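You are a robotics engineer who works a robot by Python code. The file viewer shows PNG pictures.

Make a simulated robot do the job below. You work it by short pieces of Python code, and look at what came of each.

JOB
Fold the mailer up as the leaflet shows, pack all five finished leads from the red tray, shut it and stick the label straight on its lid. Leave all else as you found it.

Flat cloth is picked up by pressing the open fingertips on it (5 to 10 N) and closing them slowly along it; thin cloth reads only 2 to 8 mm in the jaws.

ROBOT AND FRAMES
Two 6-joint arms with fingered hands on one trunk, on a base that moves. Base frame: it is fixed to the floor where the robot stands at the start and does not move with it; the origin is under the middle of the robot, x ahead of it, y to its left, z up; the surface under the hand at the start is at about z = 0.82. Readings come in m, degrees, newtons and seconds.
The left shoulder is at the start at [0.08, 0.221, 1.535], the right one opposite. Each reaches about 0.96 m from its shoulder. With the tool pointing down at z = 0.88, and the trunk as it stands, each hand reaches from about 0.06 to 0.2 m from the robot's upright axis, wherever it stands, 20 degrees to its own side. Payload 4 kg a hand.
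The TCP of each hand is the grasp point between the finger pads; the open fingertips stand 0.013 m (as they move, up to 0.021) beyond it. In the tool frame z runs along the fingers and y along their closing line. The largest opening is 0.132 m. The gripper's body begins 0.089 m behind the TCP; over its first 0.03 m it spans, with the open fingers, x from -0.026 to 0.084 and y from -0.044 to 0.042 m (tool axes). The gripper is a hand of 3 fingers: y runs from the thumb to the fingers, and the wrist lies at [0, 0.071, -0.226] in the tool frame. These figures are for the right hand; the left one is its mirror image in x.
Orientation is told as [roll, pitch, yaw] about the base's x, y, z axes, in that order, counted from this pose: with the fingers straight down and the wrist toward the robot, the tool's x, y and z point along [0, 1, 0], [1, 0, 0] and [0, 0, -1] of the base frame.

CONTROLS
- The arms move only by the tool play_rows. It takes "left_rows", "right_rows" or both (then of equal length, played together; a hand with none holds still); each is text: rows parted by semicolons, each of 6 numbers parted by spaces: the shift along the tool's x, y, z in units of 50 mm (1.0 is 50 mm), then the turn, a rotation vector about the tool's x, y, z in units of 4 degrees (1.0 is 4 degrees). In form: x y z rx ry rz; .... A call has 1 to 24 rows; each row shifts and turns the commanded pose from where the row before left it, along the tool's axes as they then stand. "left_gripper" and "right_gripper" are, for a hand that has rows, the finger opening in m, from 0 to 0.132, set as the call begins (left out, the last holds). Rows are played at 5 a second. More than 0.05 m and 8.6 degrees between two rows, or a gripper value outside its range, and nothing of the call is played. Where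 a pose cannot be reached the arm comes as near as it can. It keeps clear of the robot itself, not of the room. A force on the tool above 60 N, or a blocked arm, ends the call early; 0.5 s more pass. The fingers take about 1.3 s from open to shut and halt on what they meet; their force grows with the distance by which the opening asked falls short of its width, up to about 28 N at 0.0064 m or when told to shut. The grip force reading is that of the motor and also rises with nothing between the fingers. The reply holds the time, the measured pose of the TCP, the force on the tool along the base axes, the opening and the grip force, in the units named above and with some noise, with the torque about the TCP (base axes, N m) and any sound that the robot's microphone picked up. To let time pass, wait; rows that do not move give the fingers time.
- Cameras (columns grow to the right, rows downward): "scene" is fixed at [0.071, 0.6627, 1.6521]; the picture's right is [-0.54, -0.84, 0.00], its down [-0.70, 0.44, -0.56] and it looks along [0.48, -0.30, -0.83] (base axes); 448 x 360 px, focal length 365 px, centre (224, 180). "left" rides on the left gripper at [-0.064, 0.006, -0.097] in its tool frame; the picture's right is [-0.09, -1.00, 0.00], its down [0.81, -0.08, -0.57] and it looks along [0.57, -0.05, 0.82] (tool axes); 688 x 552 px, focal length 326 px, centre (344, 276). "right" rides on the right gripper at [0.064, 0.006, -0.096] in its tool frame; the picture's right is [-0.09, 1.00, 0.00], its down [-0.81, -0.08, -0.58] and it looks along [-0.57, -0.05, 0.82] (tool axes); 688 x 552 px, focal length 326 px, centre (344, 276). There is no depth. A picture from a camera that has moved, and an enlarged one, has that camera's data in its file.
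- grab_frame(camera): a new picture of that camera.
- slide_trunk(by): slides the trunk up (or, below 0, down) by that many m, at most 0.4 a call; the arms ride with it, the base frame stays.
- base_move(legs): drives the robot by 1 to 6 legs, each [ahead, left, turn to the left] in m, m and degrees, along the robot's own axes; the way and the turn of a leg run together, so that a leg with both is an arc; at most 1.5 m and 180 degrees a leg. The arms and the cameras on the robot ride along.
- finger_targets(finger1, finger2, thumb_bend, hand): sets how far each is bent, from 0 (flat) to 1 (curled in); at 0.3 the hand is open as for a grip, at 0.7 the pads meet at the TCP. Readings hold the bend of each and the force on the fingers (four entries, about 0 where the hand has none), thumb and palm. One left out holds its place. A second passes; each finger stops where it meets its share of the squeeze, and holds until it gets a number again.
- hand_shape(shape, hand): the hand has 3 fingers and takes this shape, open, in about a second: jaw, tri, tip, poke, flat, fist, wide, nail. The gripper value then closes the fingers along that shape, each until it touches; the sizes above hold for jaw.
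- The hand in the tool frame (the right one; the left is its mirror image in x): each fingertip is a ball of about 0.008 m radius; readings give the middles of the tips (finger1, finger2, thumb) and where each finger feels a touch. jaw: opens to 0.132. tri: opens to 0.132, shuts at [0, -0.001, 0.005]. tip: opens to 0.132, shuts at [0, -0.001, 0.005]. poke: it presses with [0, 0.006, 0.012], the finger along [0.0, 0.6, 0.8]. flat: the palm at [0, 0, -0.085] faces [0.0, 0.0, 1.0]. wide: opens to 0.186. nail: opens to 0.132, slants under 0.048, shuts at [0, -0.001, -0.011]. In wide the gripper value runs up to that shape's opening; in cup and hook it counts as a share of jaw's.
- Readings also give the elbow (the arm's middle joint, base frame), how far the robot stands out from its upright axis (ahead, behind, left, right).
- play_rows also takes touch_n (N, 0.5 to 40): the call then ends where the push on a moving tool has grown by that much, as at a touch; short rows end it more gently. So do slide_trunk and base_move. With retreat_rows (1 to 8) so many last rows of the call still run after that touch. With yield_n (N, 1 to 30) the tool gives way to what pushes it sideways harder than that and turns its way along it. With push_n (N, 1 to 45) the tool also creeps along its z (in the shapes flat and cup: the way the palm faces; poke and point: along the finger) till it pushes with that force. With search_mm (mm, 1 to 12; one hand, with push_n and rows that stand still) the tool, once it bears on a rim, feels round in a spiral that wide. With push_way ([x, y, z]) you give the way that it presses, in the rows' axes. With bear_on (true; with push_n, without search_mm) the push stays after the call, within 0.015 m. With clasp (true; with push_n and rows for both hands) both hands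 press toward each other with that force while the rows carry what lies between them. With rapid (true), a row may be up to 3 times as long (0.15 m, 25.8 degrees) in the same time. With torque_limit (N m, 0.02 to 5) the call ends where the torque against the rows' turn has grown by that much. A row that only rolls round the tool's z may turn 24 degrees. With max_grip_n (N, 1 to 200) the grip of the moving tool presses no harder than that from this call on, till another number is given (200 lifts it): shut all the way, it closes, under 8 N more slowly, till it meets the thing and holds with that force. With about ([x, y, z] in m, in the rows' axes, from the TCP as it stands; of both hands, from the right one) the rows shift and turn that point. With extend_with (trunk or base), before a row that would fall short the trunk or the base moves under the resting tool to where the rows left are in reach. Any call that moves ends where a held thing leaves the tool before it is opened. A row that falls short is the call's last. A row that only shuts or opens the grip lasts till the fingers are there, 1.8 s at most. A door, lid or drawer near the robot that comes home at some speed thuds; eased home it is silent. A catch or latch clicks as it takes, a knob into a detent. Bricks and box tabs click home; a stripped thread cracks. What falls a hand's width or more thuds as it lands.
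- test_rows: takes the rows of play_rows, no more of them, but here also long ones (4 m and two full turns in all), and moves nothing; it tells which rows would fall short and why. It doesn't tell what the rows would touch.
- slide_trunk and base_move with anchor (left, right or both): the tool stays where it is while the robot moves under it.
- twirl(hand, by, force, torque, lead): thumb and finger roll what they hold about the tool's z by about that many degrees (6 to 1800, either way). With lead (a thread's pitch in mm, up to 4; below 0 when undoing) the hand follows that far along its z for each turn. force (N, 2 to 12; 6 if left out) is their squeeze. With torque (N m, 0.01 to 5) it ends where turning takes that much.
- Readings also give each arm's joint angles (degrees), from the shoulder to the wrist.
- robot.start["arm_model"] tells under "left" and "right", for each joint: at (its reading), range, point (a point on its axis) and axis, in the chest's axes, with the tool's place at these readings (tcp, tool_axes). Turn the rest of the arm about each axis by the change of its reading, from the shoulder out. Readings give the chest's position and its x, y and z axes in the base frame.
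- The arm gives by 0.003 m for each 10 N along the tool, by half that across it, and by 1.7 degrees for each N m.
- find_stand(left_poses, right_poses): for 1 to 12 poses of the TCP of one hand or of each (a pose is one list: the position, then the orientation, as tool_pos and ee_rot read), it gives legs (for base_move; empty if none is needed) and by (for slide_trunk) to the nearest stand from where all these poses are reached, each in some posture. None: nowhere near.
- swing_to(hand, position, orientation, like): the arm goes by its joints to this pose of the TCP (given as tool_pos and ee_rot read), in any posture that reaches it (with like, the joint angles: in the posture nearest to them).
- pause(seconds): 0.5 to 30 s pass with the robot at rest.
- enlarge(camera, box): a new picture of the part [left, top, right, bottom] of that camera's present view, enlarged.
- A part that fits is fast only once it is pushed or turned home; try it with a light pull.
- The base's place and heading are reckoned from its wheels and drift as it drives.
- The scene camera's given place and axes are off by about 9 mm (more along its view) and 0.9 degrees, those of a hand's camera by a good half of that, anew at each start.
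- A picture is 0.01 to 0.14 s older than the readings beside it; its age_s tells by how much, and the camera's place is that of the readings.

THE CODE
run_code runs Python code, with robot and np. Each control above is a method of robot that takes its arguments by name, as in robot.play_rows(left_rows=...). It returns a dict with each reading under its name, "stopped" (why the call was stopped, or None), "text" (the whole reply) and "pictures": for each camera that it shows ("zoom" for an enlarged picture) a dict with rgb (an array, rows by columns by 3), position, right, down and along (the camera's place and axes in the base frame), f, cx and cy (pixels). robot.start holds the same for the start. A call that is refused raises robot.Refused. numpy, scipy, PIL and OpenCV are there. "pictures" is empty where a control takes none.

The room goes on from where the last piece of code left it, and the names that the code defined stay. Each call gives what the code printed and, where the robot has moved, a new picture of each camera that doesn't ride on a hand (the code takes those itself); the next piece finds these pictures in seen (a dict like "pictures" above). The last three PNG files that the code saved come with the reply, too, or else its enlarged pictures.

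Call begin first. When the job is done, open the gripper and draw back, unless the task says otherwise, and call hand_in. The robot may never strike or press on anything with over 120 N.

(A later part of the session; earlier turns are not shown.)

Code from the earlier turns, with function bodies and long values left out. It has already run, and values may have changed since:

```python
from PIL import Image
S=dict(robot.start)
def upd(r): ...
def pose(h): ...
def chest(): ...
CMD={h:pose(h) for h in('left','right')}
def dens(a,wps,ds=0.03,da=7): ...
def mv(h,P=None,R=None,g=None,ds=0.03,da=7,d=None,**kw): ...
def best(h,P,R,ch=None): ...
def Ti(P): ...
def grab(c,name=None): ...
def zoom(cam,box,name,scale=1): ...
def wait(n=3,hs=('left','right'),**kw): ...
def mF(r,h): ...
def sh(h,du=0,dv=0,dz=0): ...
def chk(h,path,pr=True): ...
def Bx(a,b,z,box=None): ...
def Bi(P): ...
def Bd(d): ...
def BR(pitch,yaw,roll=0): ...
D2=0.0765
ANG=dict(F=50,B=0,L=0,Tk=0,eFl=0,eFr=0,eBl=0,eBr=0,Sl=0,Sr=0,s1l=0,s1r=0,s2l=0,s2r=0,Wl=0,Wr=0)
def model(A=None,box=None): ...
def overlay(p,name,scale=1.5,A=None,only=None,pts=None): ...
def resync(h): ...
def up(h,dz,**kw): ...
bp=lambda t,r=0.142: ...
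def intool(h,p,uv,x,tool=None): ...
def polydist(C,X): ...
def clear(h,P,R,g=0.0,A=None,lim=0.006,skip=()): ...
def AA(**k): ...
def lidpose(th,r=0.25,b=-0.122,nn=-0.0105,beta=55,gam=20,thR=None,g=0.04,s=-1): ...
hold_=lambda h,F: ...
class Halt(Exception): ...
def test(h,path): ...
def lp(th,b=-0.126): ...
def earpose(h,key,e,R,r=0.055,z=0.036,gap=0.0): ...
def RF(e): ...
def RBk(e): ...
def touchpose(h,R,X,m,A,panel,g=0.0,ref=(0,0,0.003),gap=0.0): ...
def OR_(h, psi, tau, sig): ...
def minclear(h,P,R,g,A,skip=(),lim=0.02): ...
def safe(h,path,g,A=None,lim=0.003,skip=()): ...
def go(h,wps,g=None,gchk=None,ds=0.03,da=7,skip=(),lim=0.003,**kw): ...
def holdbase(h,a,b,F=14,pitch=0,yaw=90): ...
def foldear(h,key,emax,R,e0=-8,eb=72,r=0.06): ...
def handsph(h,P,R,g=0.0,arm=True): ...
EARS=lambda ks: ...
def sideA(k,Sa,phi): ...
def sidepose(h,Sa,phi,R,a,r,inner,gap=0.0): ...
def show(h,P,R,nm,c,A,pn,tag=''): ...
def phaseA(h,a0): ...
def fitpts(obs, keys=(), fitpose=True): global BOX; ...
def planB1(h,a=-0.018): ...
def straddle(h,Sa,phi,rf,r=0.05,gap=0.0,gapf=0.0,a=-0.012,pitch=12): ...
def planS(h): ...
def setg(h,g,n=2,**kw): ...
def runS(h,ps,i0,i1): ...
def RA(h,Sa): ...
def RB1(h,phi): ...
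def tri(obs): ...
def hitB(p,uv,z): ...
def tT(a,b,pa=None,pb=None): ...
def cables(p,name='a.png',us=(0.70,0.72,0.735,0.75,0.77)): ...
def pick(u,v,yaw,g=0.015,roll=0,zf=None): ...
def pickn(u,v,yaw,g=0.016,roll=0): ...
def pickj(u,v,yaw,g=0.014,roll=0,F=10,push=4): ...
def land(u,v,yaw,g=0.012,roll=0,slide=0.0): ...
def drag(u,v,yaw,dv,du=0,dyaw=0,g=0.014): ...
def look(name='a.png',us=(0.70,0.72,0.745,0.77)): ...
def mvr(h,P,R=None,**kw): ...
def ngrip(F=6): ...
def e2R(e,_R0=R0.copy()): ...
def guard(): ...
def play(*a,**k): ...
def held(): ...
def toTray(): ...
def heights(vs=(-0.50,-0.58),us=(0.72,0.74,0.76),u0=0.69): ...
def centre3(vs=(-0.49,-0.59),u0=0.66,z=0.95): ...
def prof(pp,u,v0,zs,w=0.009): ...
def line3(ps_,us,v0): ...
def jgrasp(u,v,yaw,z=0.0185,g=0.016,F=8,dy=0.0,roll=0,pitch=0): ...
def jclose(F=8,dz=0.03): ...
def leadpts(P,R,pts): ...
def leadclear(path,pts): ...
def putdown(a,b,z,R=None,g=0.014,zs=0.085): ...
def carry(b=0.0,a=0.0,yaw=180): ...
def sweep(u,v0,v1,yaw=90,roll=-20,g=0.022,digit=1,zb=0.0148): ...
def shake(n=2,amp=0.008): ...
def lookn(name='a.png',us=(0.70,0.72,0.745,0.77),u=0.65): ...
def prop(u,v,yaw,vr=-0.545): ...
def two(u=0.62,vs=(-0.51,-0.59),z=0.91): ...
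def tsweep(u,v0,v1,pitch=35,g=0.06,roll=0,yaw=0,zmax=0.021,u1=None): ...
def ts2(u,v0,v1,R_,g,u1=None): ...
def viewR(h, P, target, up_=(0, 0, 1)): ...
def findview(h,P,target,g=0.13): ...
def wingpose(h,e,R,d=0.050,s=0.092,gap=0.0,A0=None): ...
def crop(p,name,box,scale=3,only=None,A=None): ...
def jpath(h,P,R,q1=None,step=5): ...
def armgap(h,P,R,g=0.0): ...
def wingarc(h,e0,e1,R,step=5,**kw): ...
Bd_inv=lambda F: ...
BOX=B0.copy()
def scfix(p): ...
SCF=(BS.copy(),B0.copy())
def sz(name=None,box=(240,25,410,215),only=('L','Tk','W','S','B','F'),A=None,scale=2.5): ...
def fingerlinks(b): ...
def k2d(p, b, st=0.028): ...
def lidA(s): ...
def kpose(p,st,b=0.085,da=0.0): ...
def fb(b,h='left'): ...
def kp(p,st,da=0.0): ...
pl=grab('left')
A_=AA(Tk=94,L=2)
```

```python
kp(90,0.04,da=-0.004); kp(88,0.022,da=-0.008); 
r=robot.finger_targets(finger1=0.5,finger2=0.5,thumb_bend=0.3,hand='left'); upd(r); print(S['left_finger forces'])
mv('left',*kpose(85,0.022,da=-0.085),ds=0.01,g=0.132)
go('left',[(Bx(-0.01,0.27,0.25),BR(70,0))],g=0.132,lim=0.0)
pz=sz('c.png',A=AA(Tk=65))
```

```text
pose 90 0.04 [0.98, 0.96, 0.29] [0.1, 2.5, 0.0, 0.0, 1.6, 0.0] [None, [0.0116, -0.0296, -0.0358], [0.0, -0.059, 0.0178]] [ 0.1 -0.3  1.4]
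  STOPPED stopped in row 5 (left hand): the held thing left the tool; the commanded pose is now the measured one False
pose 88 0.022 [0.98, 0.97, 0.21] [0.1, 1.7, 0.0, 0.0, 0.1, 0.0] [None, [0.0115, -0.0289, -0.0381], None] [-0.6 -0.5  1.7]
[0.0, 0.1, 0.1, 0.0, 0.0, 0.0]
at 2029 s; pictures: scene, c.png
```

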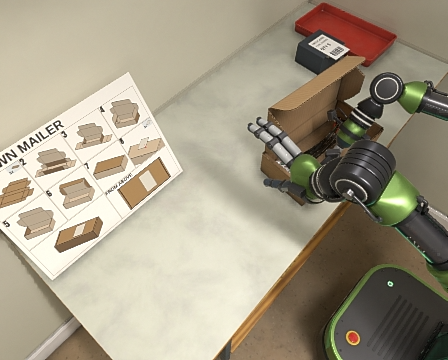

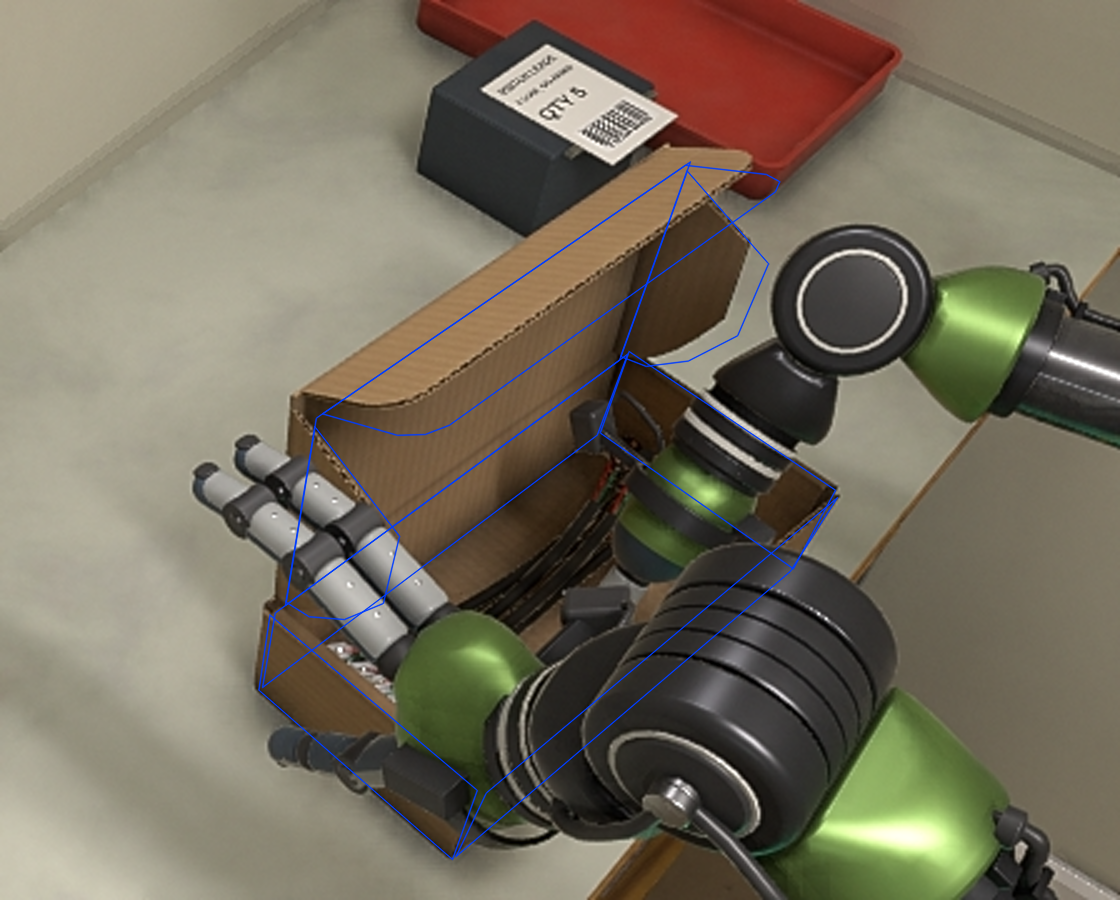

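```python
k=1/2.5
ANG.update(Tk=65,B=85,L=-1)
fitpts([(pz,'L',2,(293*k,397*k)),(pz,'L',3,(665*k,146*k)),(pz,'Wr',4,(749*k,241*k)),(pz,'Wr',3,(724*k,319*k)),(pz,'L',0,(618*k,352*k)),(pz,'Tk',5,(750*k,166*k))],keys=('B','L','Tk'),fitpose=False)
overlay(pz,'a.png',2.5,only=['L','Tk','W','S','B'])
def flappt(A,r,b=0.0,pan='Tk'):
    M=model(A)['_'+pan]; a0=D2+.073+(0.1485 if pan=='Tk' else 0)
    return Bx(*(M@np.array([a0+r,b,0.0015,1]))[:3]),Bd(-M[:3,2])
for ch_dz in (0,-0.05):
    cp,cR=chest(); ch=(cp+[0,0,ch_dz],cR)
    for pt,rl in ((0,0),(0,-20),(-8,-20),(5,0)):
        for z_ in (0.03,0.05):
            q_,m_=best('left',Bx(0.104,0.03,z_),BR(pt,90,rl),ch); print(ch_dz,'brace',pt,rl,z_,None if q_ is None else np.round(q_),round(m_))
    for pt in (40,55,70):
        o=[]
        for phi in (0,26,45,65,78):
            A_=AA(B=86,L=phi+4,Tk=95); X,m=flappt(A_,0.035,0.0); R_=BR(pt,0); P_=X+m*0.01-R_@np.array([0,-0.028,0.004]); q_,m_=best('right',P_,R_,ch); o.append((phi,round(m_),None if q_ is None else round(q_[1])))
        print(ch_dz,'push',pt,o)
```

```text
[87.4512 -2.1254 65.3379] [-0.7  1.1 -0.   0.7  0.1  0.7  0.8  0.2 -1.6  1.8 -1.3  0.2]
0 brace 0 0 0.03 [-14.  43.   0.  29.  42. -71.  85.] 27
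0 brace 0 0 0.05 [-14.  40.   0.  38.  41. -76.  89.] 36
0 brace 0 -20 0.03 None -99
0 brace 0 -20 0.05 [ -7.  45.   0.  24.  62. -78.  72.] 22
0 brace -8 -20 0.03 None -99
0 brace -8 -20 0.05 None -99
0 brace 5 0 0.03 [-14.  36.   0.  42.  41. -72.  86.] 40
0 brace 5 0 0.05 [-14.  35.   0.  48.  40. -75.  89.] 40
0 push 40 [(0, -9, 24), (26, -8, 14), (45, -3, 8), (65, 5, 3), (78, 11, 2)]
0 push 55 [(0, 5, 15), (26, 6, 6), (45, 12, 0), (65, 20, -4), (78, 26, -5)]
0 push 70 [(0, 21, 7), (26, 23, -2), (45, 28, -7), (65, 35, -10), (78, 40, -10)]
-0.05 brace 0 0 0.03 [-14.  38.   0.  47.  40. -81.  94.] 34
-0.05 brace 0 0 0.05 [-14.  38.   0.  52.  40. -84.  96.] 31
-0.05 brace 0 -20 0.03 [ -7.  39.   0.  39.  61. -83.  81.] 32
-0.05 brace 0 -20 0.05 [ -7.  38.   0.  46.  60. -85.  85.] 30
-0.05 brace -8 -20 0.03 None -99
-0.05 brace -8 -20 0.05 [ -7.  50.   0.  21.  60. -86.  80.] 19
-0.05 brace 5 0 0.03 [-14.  34.   0.  55.  39. -80.  93.] 35
-0.05 brace 5 0 0.05 [-14.  33.   0.  59.  39. -83.  95.] 32
-0.05 push 40 [(0, -16, 28), (26, -15, 18), (45, -11, 11), (65, -3, 5), (78, 3, 3)]
-0.05 push 55 [(0, -3, 19), (26, -2, 10), (45, 3, 3), (65, 11, -2), (78, 17, -4)]
-0.05 push 70 [(0, 13, 10), (26, 15, 1), (45, 20, -5), (65, 27, -9), (78, 32, -10)]
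at 2029 s; pictures: a.png
```

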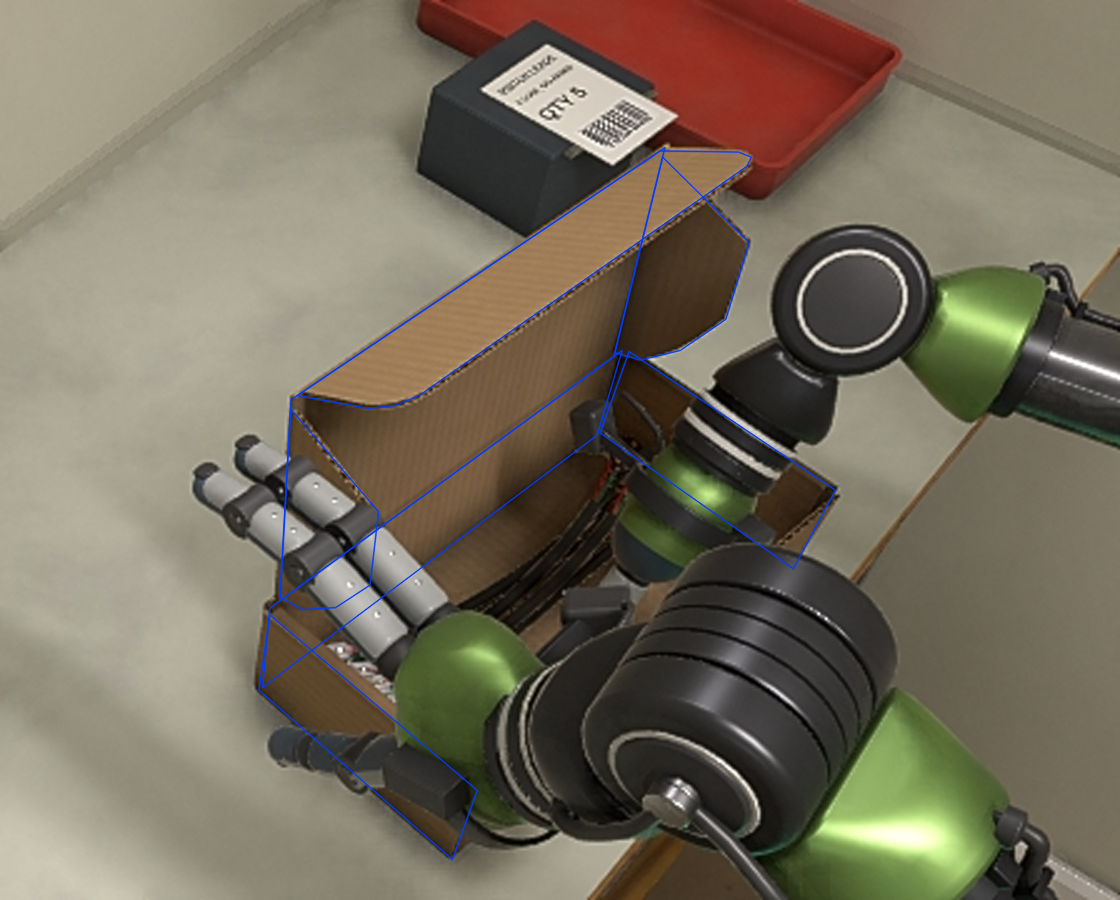

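```python
up('right',0.03); go('right',[(Bx(-0.05,-0.03,0.14),BR(5,-90)),(Bx(-0.05,-0.02,0.22),BR(30,-90))],g=0.132,lim=0.001)
setg('right',0.0,7,max_grip_n=200)
def flappose(h,R,phi,Tk,r,b=0.0,B=91,g=0.0,ref=None,gap=0.0,pan='Tk'):
    A=AA(B=B,L=phi+90-B,Tk=Tk); X,m=flappt(A,r,b,pan)
    if ref is None:
        balls=[np.array([x,0.002,0.0045]) for x in (-0.012,0.012)]; ref=min(balls,key=lambda c:(R@c)@m)
    P,nm,c=touchpose(h,R,X,m,A,pan,g=g,ref=ref,gap=gap); return P,R,nm,A
phi0=ANG['B']+ANG['L']-90; print(phi0)
seq=[(phi0,65,0.034,34,ANG['B'],0.008),(phi0,66,0.034,34,ANG['B'],0),(-2,76,0.034,34,89,0),(2,81,0.033,34,91,0),(15,79,0.032,36,91,0),(30,76,0.030,40,91,0),(45,75,0.028,48,91,0),(60,74,0.027,58,91,0)]
S1=[flappose('right',BR(p_,-90),ph,tk,r_,B=B_,gap=gp) for ph,tk,r_,p_,B_,gp in seq]
for (P_,R_,nm,A_),s_ in zip(S1,seq): q_,m_=best('right',P_,R_); print(s_[:2],np.round(Bi(P_),3),nm,round(m_),np.round(q_),[c for c in clear('right',P_,R_,0.0,A_) if not(c[1]=='Tk' and 'tip' in c[2])])
```

```text
-4.674252650387473
(np.float64(-4.674252650387473), 65) [0.078 0.002 0.265] ftip 35 [-19.  16.   0. 109.  25. -80. 107.] []
(np.float64(-4.674252650387473), 66) [0.074 0.002 0.258] ftip 36 [-19.  15.   0. 109.  25. -79. 107.] []
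(-2, 76) [0.06  0.002 0.252] ftip 36 [-20.  13.   0. 111.  24. -79. 108.] []
(2, 81) [0.046 0.002 0.247] ftip 34 [-21.  10.   0. 113.  23. -78. 108.] []
(15, 79) [0.011 0.002 0.236] ftip 29 [-24.   4.   0. 118.  21. -75. 109.] []
(30, 76) [-0.024  0.002  0.216] ftip 26 [-28.  -4.   0. 121.  17. -66. 108.] []
(45, 75) [-0.054  0.002  0.186] ftip 26 [-33. -13.   0. 121.  11. -50. 108.] []
(60, 74) [-0.077  0.002  0.15 ] ftip 32 [-40. -19.   0. 115.  -0. -30. 112.] []
at 2040 s; pictures: scene
```

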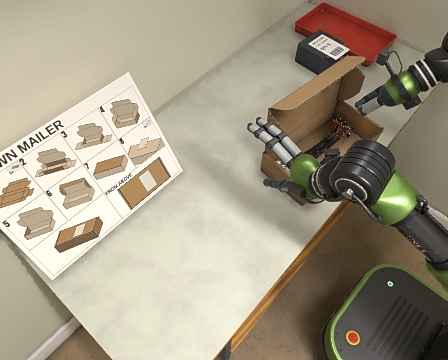

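```python
go('left',[(Bx(-0.01,0.33,0.24),BR(70,0))],g=0.132)
path=jpath('left',Bx(-0.03,0.31,0.15),OR_('left',70,55,-88)); m_=chk('left',path); cl=[c for c in (clear('left',*p,0.132,lim=0.015) for p in path) if c]; print(cl[:3])
assert m_>2 and not cl
play(L=path); resync('left')
seq=[(phi0,65,0.034,30,ANG['B'],0.008),(phi0,66,0.034,30,ANG['B'],0),(-2,76,0.034,30,89,0),(2,81,0.033,30,91,0),(15,79,0.032,32,91,0),(30,76,0.030,36,91,0),(45,75,0.028,42,91,0),(60,74,0.028,48,91,0)]
S1=[flappose('right',BR(p_,-90),ph,tk,r_,B=B_,gap=gp) for ph,tk,r_,p_,B_,gp in seq]
go('right',[(Bx(-0.04,0.0,0.29),BR(30,-90)),(S1[0][0]+[0,0,0.02],S1[0][1]),S1[0][:2]],g=0.0); resync('right')
def runto(i,ds=0.005):
    r=mv('right',*S1[i][:2],ds=ds); r=wait(2,('right',)); print(seq[i][:2],np.round(Bd_inv(mF(r,'right')),1),S['right_finger forces'])
for i in (1,2,3,4): runto(i)
pz=sz('a.png',A=S1[4][3])
runto(5); pz=sz('b.png',A=S1[5][3]); pl=grab('left'); overlay(pl,'c.png',1.3,A=S1[5][3],only=['L','Tk','W','S','F'])
```

```text
left min margin 2.5 end q [  36.   22.    0.   60.   92. -112.   82.]
[]
(np.float64(-4.674252650387473), 66) [-0.1  0.3 -0.3] [0.0, 0.0, 0.0, 0.0, 0.1, 0.1]
(-2, 76) [ 0.5 -0.4  2.6] [0.1, 0.1, 0.1, 0.0, 0.0, 0.0]
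(2, 81) [ 0.4 -0.3  2.9] [0.0, 0.0, 0.0, 0.0, 0.0, 0.1]
(15, 79) [ 0.5 -0.2  3.3] [0.1, 0.0, 0.1, 0.1, 0.1, 0.1]
(30, 76) [-0.2 -0.4  3.3] [0.1, 0.0, 0.0, 0.0, 0.1, 0.1]
at 2071 s; pictures: scene, a.png, b.png, c.png
```

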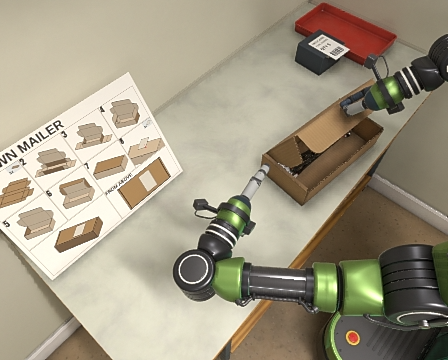

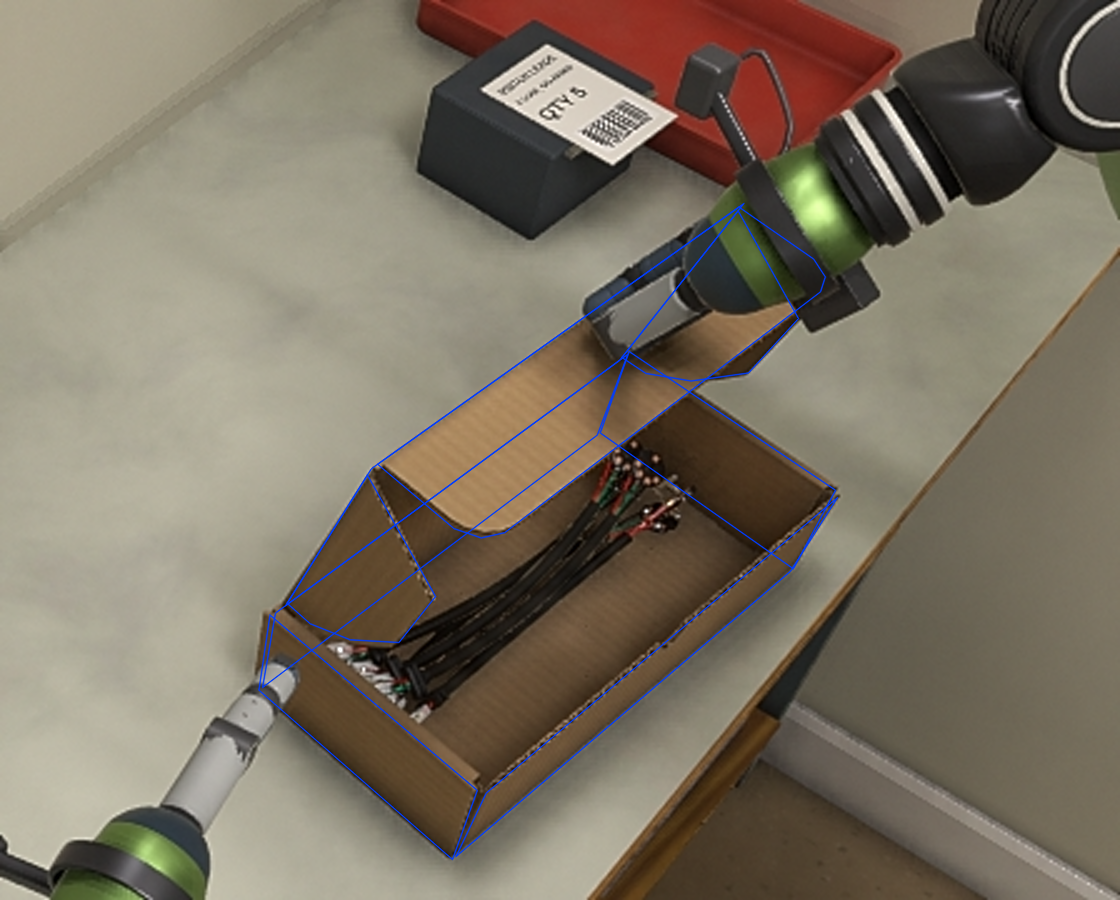

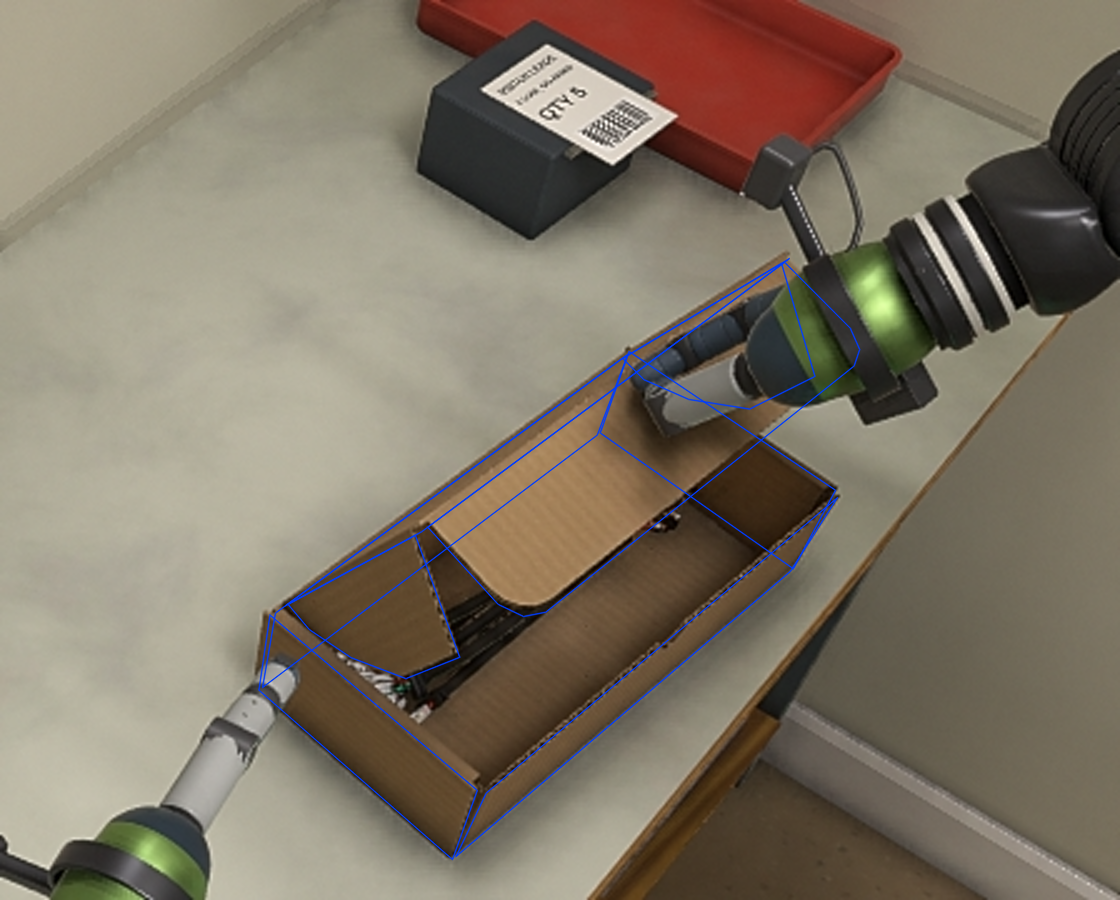

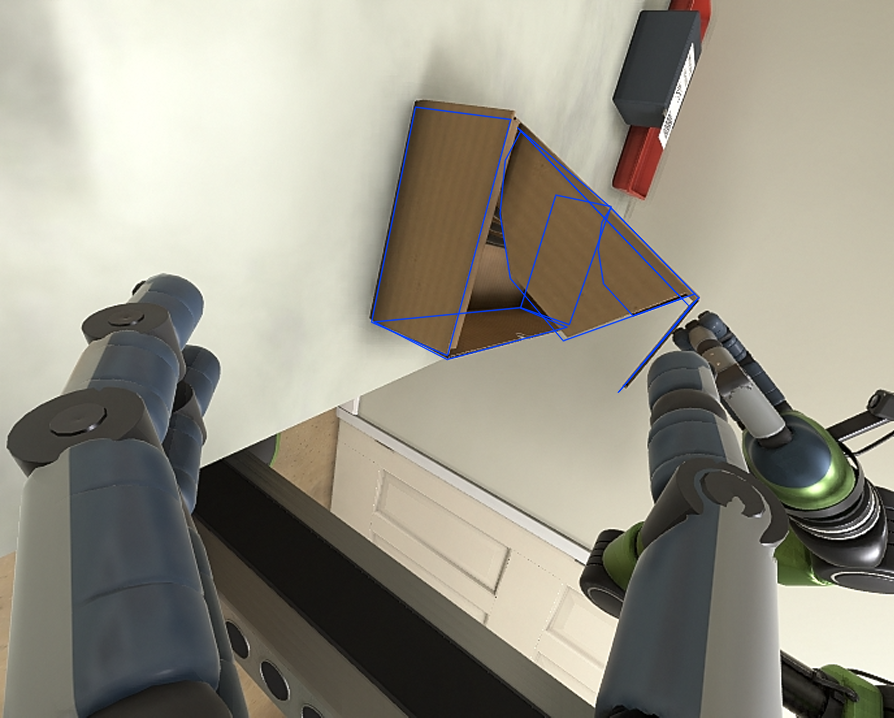

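```python
runto(6,0.004); pz=sz('a.png',A=S1[6][3])
F_=Bd_inv(np.array(S['right_ft_force']))
if np.linalg.norm(F_)<6:
    runto(7,0.004); pz=sz('b.png',A=S1[7][3]); pl=grab('left'); overlay(pl,'c.png',1.3,A=S1[7][3],only=['L','Tk','W','S','F'])
```

```text
(45, 75) [-0.2 -0.   2.9] [0.2, 0.0, 0.0, 0.0, 0.1, 0.0]
(60, 74) [-1.8 -0.1  2.7] [0.1, 0.0, 0.0, 0.1, 0.1, 0.0]
at 2078 s; pictures: scene, a.png, b.png, c.png
```

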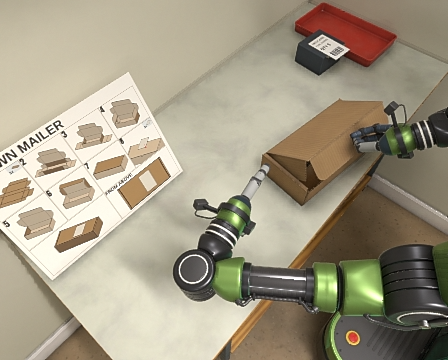

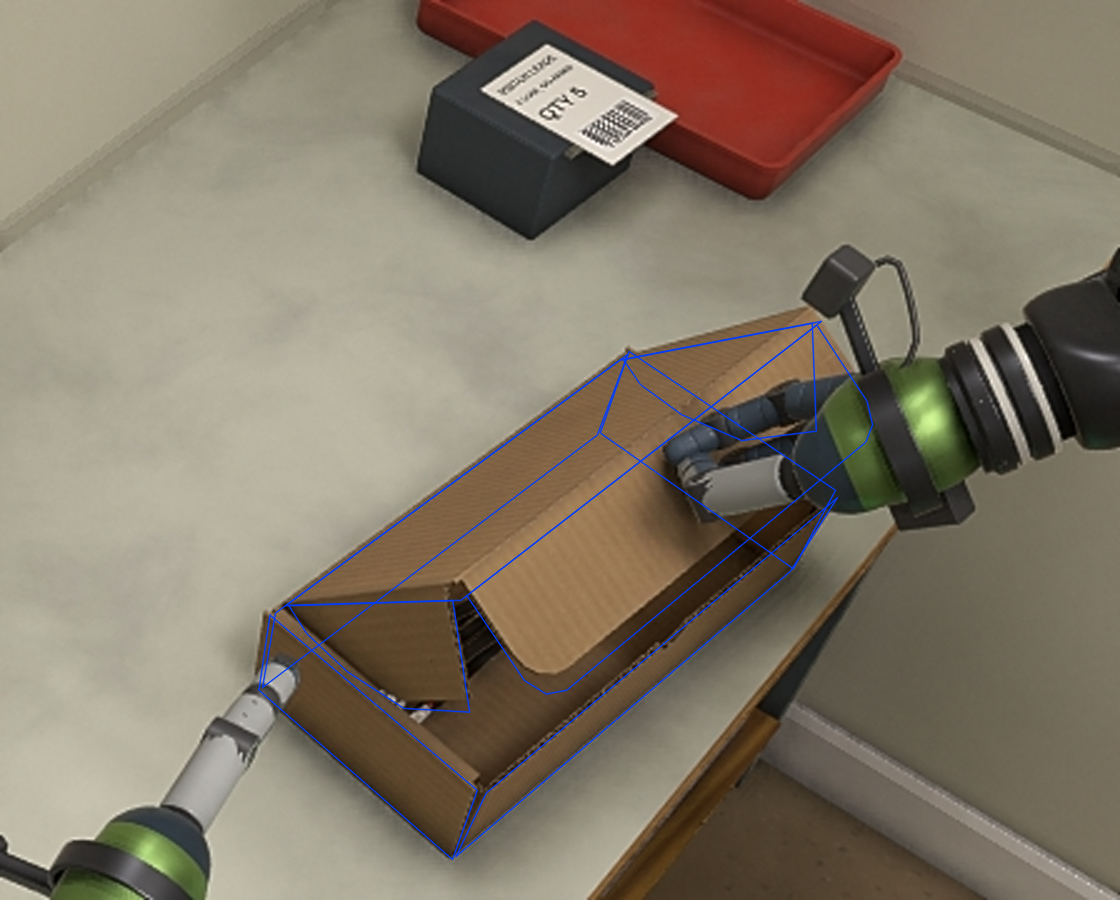

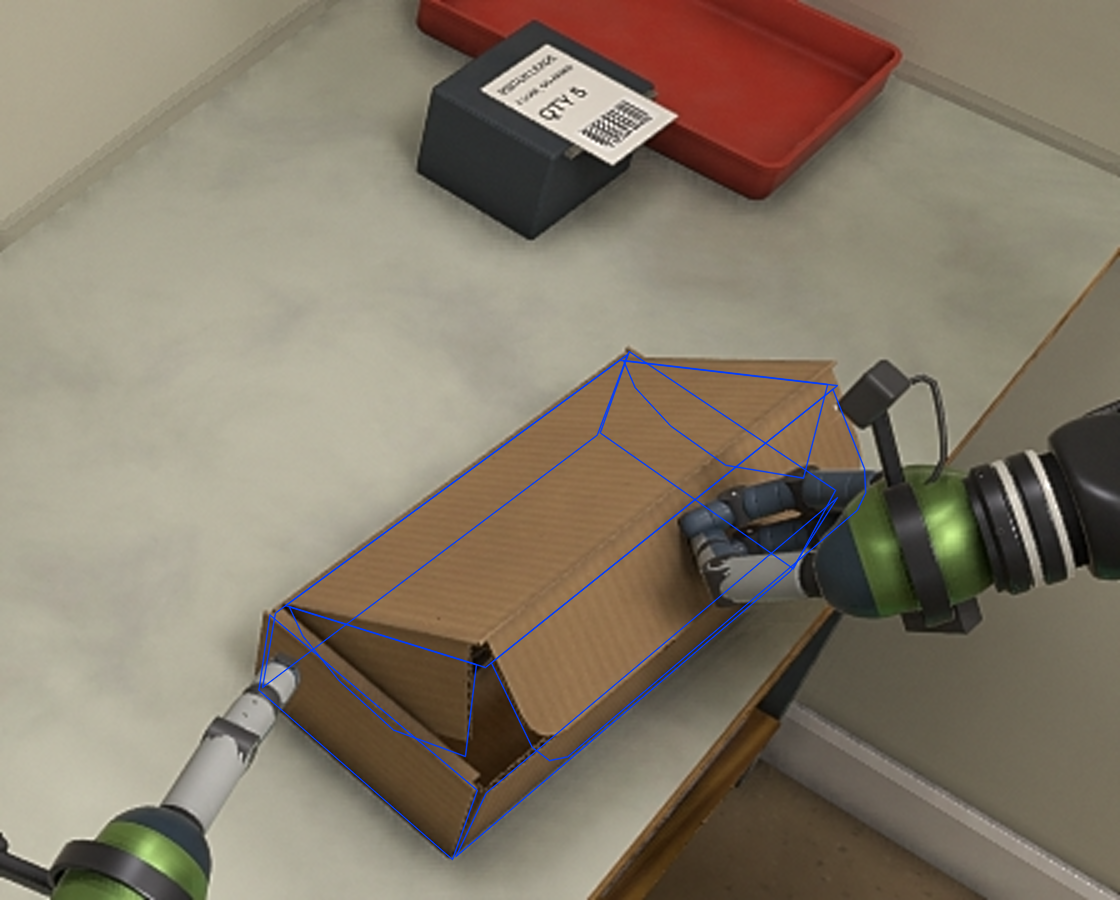

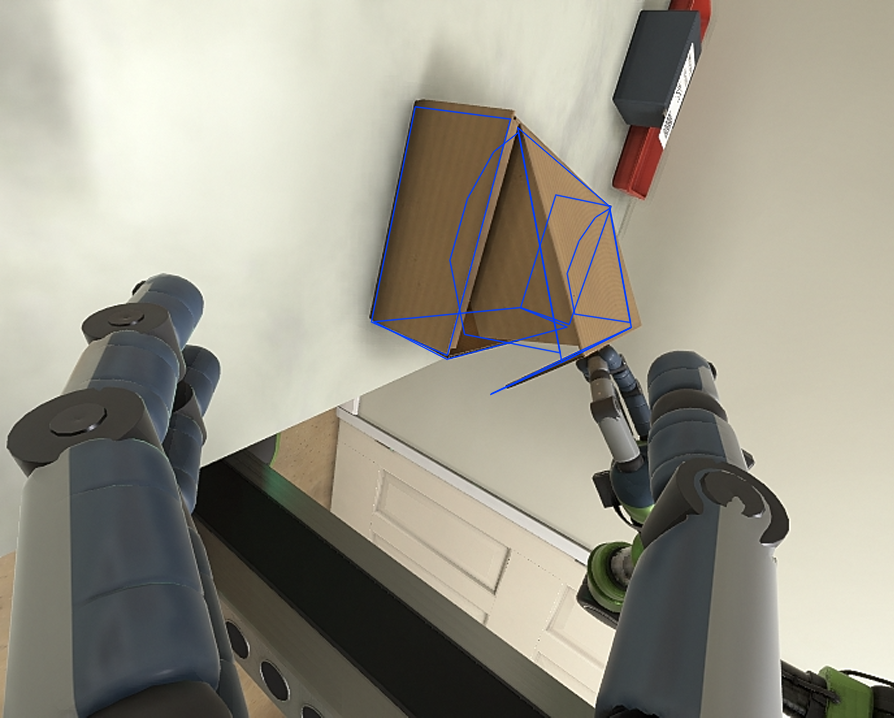

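```python
BOX=BOX+[0.0015,0,0]; SCF=(SCF[0]+[0.0,0,0],SCF[1])
k=1/1.3
ANG.update(B=92,L=53,Tk=77)
fitpts([(pl,'L',2,(583*k,353*k)),(pl,'L',3,(640*k,324*k)),(pl,'L',1,(520*k,124*k)),(pl,'Tk',4,(506*k,387*k))],keys=('B','L','Tk'),fitpose=False)
RBr=BR(0,94)
for R_ in (BR(0,86),BR(0,90),BR(0,94)):
    C,rad,nn=handsph('left',Bx(0.105,0.02,0.045),R_,0.132,arm=False); Cb=np.array([Bi(c_) for c_ in C]); m_=Cb[:,2]<0.08
    print([(n_,round(min(Cb[i,0]-rad[i] for i in range(len(nn)) if nn[i]==n_ and m_[i]),4)) for n_ in ('ftip','fmid','ttip')])
wps=[(Bx(0.04,0.28,0.16),OR_('left',60,30,-75)),(Bx(0.115,0.20,0.13),BR(5,88)),(Bx(0.118,0.03,0.12),BR(3,88)),(Bx(0.115,0.02,0.045),BR(0,88))]
path=dens(CMD['left'],wps); print(chk('left',path),[c for c in (clear('left',*p,0.132,lim=0.006) for p in path) if c][:3],min(armgap('left',*p,0.132) for p in path))
print(max(np.max([Ti(c_)[0]+r0 for c_,r0 in zip(*handsph('left',*p,0.132)[:2])]) for p in path))
```

```text
[90.0527 55.397  79.4891] [-0.9  1.3  2.  -0.7 -0.8 -1.  -0.   0. ]
[('ftip', np.float64(0.0888)), ('fmid', np.float64(0.0868)), ('ttip', np.float64(0.0903))]
[('ftip', np.float64(0.084)), ('fmid', np.float64(0.0825)), ('ttip', np.float64(0.0947))]
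[('ftip', np.float64(0.0793)), ('fmid', np.float64(0.0782)), ('ttip', np.float64(0.0991))]
left min margin 5.8 end q [-14.  48.   0.  23.  42. -71.  83.]
5.80087323740058 [] (np.float64(0.077), 'arm', 'cam')
0.6872288859251144
at 2078 s; pictures: none, as the robot has not moved
```

```python
wps=[(Bx(0.04,0.28,0.16),OR_('left',60,30,-75)),(Bx(0.108,0.20,0.13),BR(5,86)),(Bx(0.108,0.03,0.12),BR(3,85)),(Bx(0.106,0.01,0.042),BR(0,85))]
go('left',wps,g=0.132); resync('left')
r=mv('left',Bx(0.0965,0.01,0.042),BR(0,85),ds=0.002); r=wait(2,('left',)); print(Bi(pose('left')[0]),mF(r,'left'),S['left_finger forces'])
# let the lid come back
for ph,tk,p_ in ((45,72,44),(35,68,40),(25,62,36),(22,50,36)):
    P_,R_,nm,A_=flappose('right',BR(p_,-90),ph,tk,0.034); r=mv('right',P_,R_,ds=0.008)
go('right',[(Bx(-0.10,-0.05,0.26),BR(45,-90))],skip=('Tk','L'))
pz=sz('a.png',A=AA(B=91,L=26,Tk=65)); pl=grab('left','b.png')
```

```text
[0.0947 0.0114 0.0423] [0.51 0.38 0.09] [0.1, 0.1, 0.1, 0.1, 0.4, 0.0]
at 2093 s; pictures: scene, a.png, b.png
```

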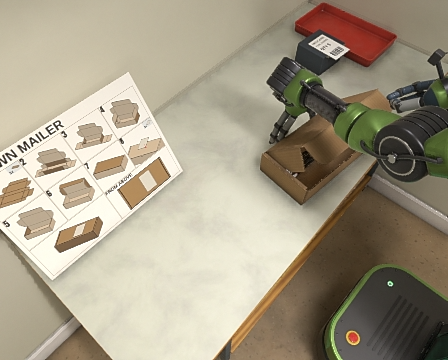

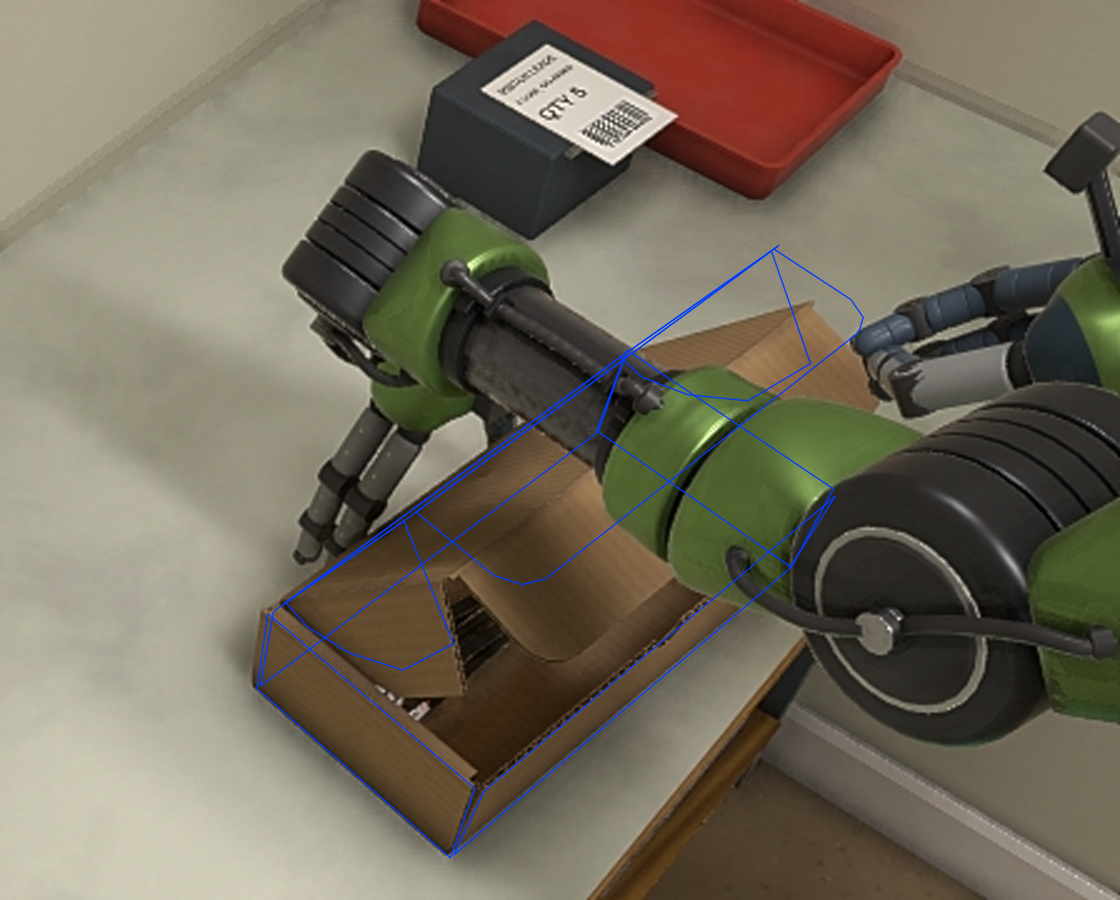

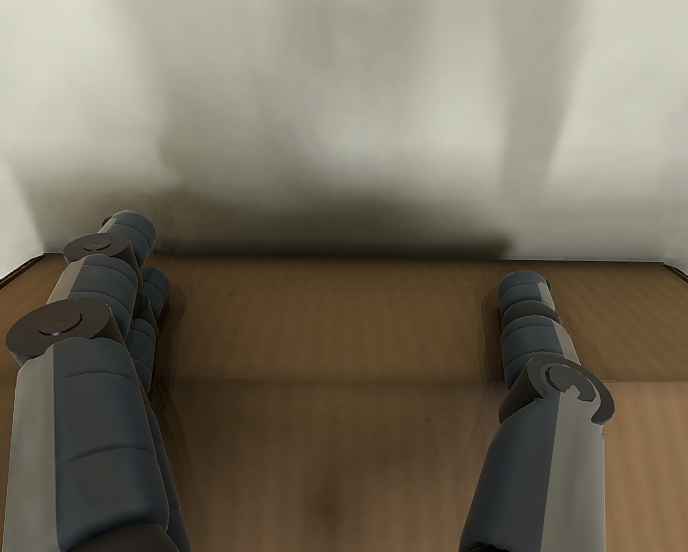

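```python
k=1/2.5
ANG.update(B=90.5,L=42,Tk=65)
fitpts([(pz,'L',2,(450*k,578*k)),(pz,'L',3,(812*k,303*k)),(pz,'Wl',4,(464*k,694*k)),(pz,'Tk',4,(568*k,657*k))],keys=('L','Tk'),fitpose=False)
GV=0.034; THV=np.array([0,-(GV/2+0.009),0.004])
def vpose(phi,Tk,r=0.034,p=50,b=-0.02,B=90.5,gap=0.0):
    A=AA(B=B,L=phi+90-B,Tk=Tk); X,m=flappt(A,r,b); R=BR(p,0)
    return X+m*(0.0015+0.0085+gap)-R@THV,R,A
phi1=ANG['B']+ANG['L']-90
for ph,tk in ((phi1,ANG['Tk']),(45,90),(55,103),(60,105),(66,105),(71,105),(73,103)):
    P_,R_,A_=vpose(ph,tk); print(ph,tk,np.round(Bi(P_),3),round(best('right',P_,R_)[1]),clear('right',P_,R_,GV,A_,lim=0.008),armgap('right',P_,R_,GV))
P_,R_,A_=vpose(phi1,ANG['Tk'],gap=0.03)
path=jpath('right',P_+Bd([-0.02,-0.03,0.02]),R_); print(chk('right',path),[c for c in (clear('right',*p,GV,lim=0.01) for p in path) if c][:3],min(armgap('right',*p,GV) for p in path),[np.round(Bi(p[0]),2).tolist() for p in path[::3]])
```

```text
[40.1801 66.4426] [-1.  -0.  -0.6 -0.8  0.4  0.3  0.8  0.9]
40.68008499591886 66.44262455500083 [-0.043 -0.02   0.209] 2 [(0, 'Tk', 'ttip')] (np.float64(0.021), 'cam', 'arm')
45 90 [-0.047 -0.02   0.185] 6 [(0, 'Tk', 'ttip')] (np.float64(0.038), 'cam', 'arm')
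55 103 [-0.054 -0.02   0.154] 11 [(0, 'Tk', 'ttip'), (5, 'L', 'ftip'), (6, 'Tk', 'ftip')] (np.float64(0.04), 'flange', 'arm')
60 105 [-0.058 -0.02   0.141] 13 [(0, 'Tk', 'ttip'), (5, 'L', 'ftip'), (7, 'Tk', 'ftip')] (np.float64(0.042), 'flange', 'arm')
66 105 [-0.061 -0.02   0.125] 16 [(0, 'Tk', 'ttip'), (3, 'L', 'ftip')] (np.float64(0.046), 'flange', 'arm')
71 105 [-0.063 -0.02   0.112] 18 [(0, 'Tk', 'ttip'), (2, 'L', 'ftip'), (8, 'F', 'ttip')] (np.float64(0.05), 'flange', 'arm')
73 103 [-0.065 -0.02   0.107] 19 [(0, 'Tk', 'ttip'), (1, 'L', 'ftip'), (3, 'F', 'ttip')] (np.float64(0.052), 'flange', 'arm')
right min margin -7.5 end q [ -33.   -0.    0.  131.   -7. -123.   34.]
-7.513101609521229 [] (np.float64(0.028), 'cam', 'arm') [[-0.09, -0.05, 0.26], [-0.08, -0.06, 0.26], [-0.07, -0.06, 0.26], [-0.07, -0.06, 0.26], [-0.07, -0.05, 0.26]]
at 2093 s; pictures: none, as the robot has not moved
```

```python
bb=-0.04
P_,R_,A_=vpose(phi1,ANG['Tk'],gap=0.025,p=62,b=bb)
path=jpath('right',P_+Bd([-0.015,-0.02,0.005]),R_); m_=chk('right',path); cl=[c for c in (clear('right',*p,GV,lim=0.008) for p in path) if c]; print(cl[:3],min(armgap('right',*p,GV) for p in path))
assert m_>2 and not cl
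play(R=path,rg=GV); resync('right')
def vgo(ph,tk,p,r=0.034,gap=0.0,ds=0.004,B=90.5):
    P_,R_,A_=vpose(ph,tk,r=r,p=p,b=bb,gap=gap,B=B); rr=mv('right',P_,R_,ds=ds,da=3); rr=wait(2,('right',))
    print(ph,tk,'F',np.round(Bd_inv(mF(rr,'right')),1),S['right_finger forces'],rr.get('right_touch'),'left',np.round(Bd_inv(np.array(S['left_ft_force'])),1)); return A_
vgo(phi1,ANG['Tk'],60,gap=0.004,ds=0.01); vgo(42,80,58); vgo(45,92,55); A_=vgo(52,102,52)
pz=sz('a.png',A=A_); pr=grab('right'); overlay(pr,'b.png',1.3,A=A_,only=['L','Tk','W','S','F'])
```

```text
right min margin 7.7 end q [ -36.   -9.    0.  131.  -15. -104.   36.]
[] (np.float64(0.044), 'cam', 'arm')
40.68008499591886 66.44262455500083 F [-0.2  0.3 -0.2] [0.1, 0.0, 0.0, 0.0, 0.0, 0.1] None left [-0.4 -0.6  0.4]
42 80 F [-2.8  0.6  3.2] [0.1, 0.0, 0.0, 0.0, 4.4, 0.1] [None, None, [-0.0001, -0.0285, 0.0149]] left [ 1.6  1.1 -0.2]
45 92 F [-5.4  0.8  4.3] [0.1, 0.0, 0.0, 0.1, 6.9, 0.0] [None, None, [-0.0002, -0.0279, 0.0154]] left [ 4.2 -0.   0.3]
52 102 F [-7.1  1.8  4. ] [0.0, 0.0, 0.0, 0.1, 7.7, 0.1] [None, None, [-0.0006, -0.0284, 0.0143]] left [5.6 1.5 0.4]
at 2105 s; pictures: scene, a.png, b.png
```

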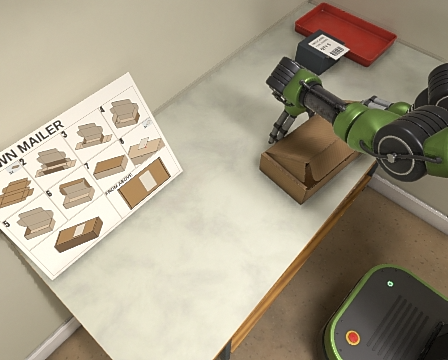

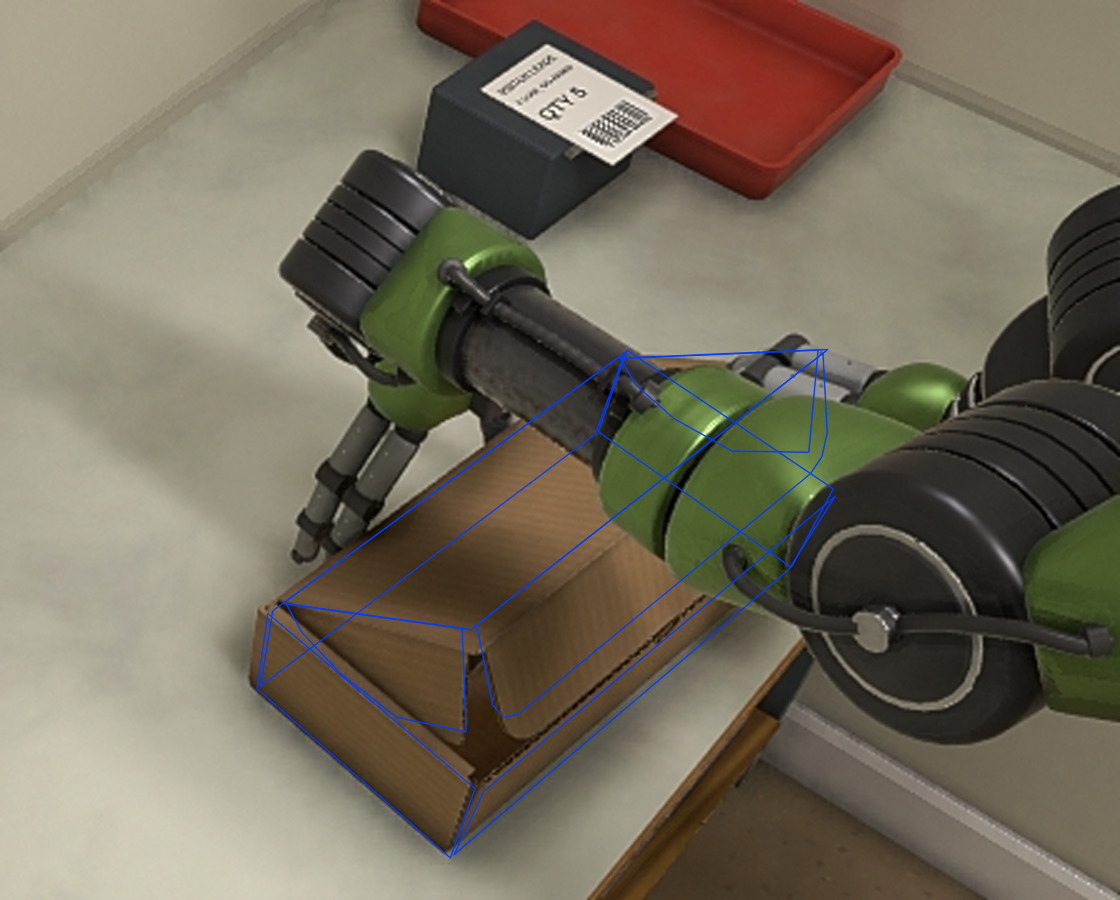

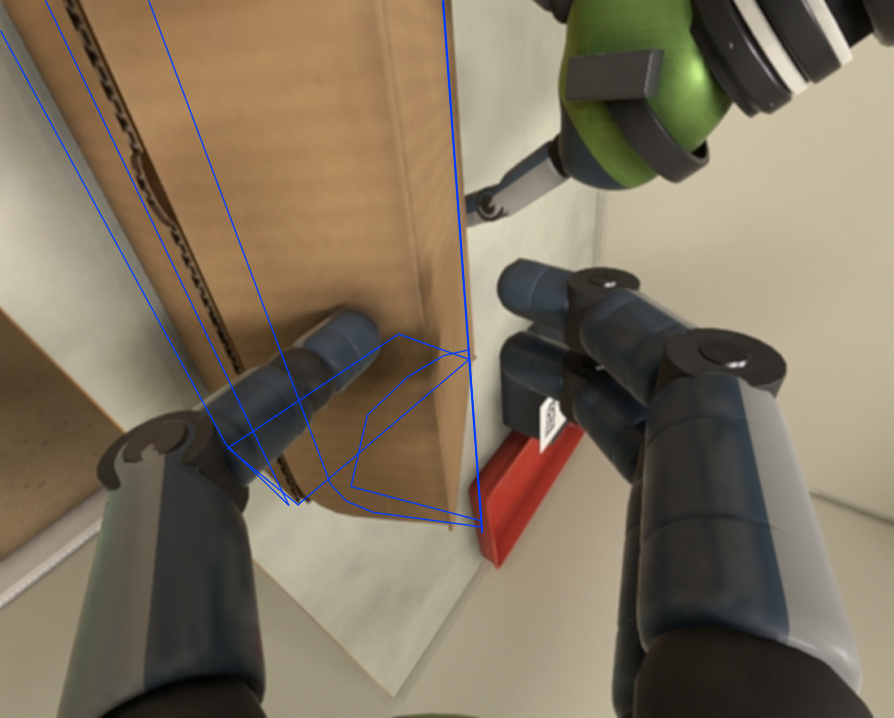

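```python
k=1/2.5; k2=1/1.3
ANG.update(B=90,L=58,Tk=97)
obs_=[(pz,'base',2,(252*k,683*k)),(pz,'base',1,(450*k,851*k)),(pz,'Sl',2,(261*k,612*k)),(pz,'Sl',3,(471*k,785*k)),(pz,'L',2,(468*k,655*k)),(pz,'Wl',4,(463*k,744*k)),(pz,'Tk',4,(527*k,738*k)),(pz,'L',1,(277*k,601*k)),
      (pr,'L',3,(451*k2,529*k2)),(pr,'L',0,(472*k2,357*k2)),(pr,'F',3,(303*k2,501*k2))]
fitpts(obs_,keys=('B','L','Tk'))
M=model(); print('tip',Bi(M['Tk'][4]),'wall top',Bi(M['F'][2]),'crease',Bi(M['L'][2]),'hinge',Bi(M['L'][1]))
P_,R_=pose('right'); print('thumb contact',Bi(P_+R_@np.array([0,-0.0284,0.0143])))
pz2=sz(None,box=(290,160,340,210)); Image.fromarray(pz2['rgb']).resize((896,720),Image.LANCZOS).save('a.png')
zoom('right',[60,80,200,240],'b.png',1); overlay(pr,'c.png',1.3,only=['L','Tk','F'])
```

```text
[ 0.4849 -0.027  -3.8652 92.2191 56.1231 94.5319] [ 0.5 -0.6 -1.6 -0.7  1.2 -2.4 -0.3 -2.1  4.2 -1.4 -0.5 -0.1  0.6 -1.6  1.8 -1.1 -0.6  0.7 -0.6 -7.2 -2.7 -0.5]
tip [-0.0833  0.125   0.0928] wall top [-0.0803  0.1543  0.0729] crease [-0.0527  0.1463  0.1524] hinge [0.0737 0.1463 0.0744]
thumb contact [-0.0638 -0.0381  0.134 ]
at 2105 s; pictures: a.png, b.png, c.png
```

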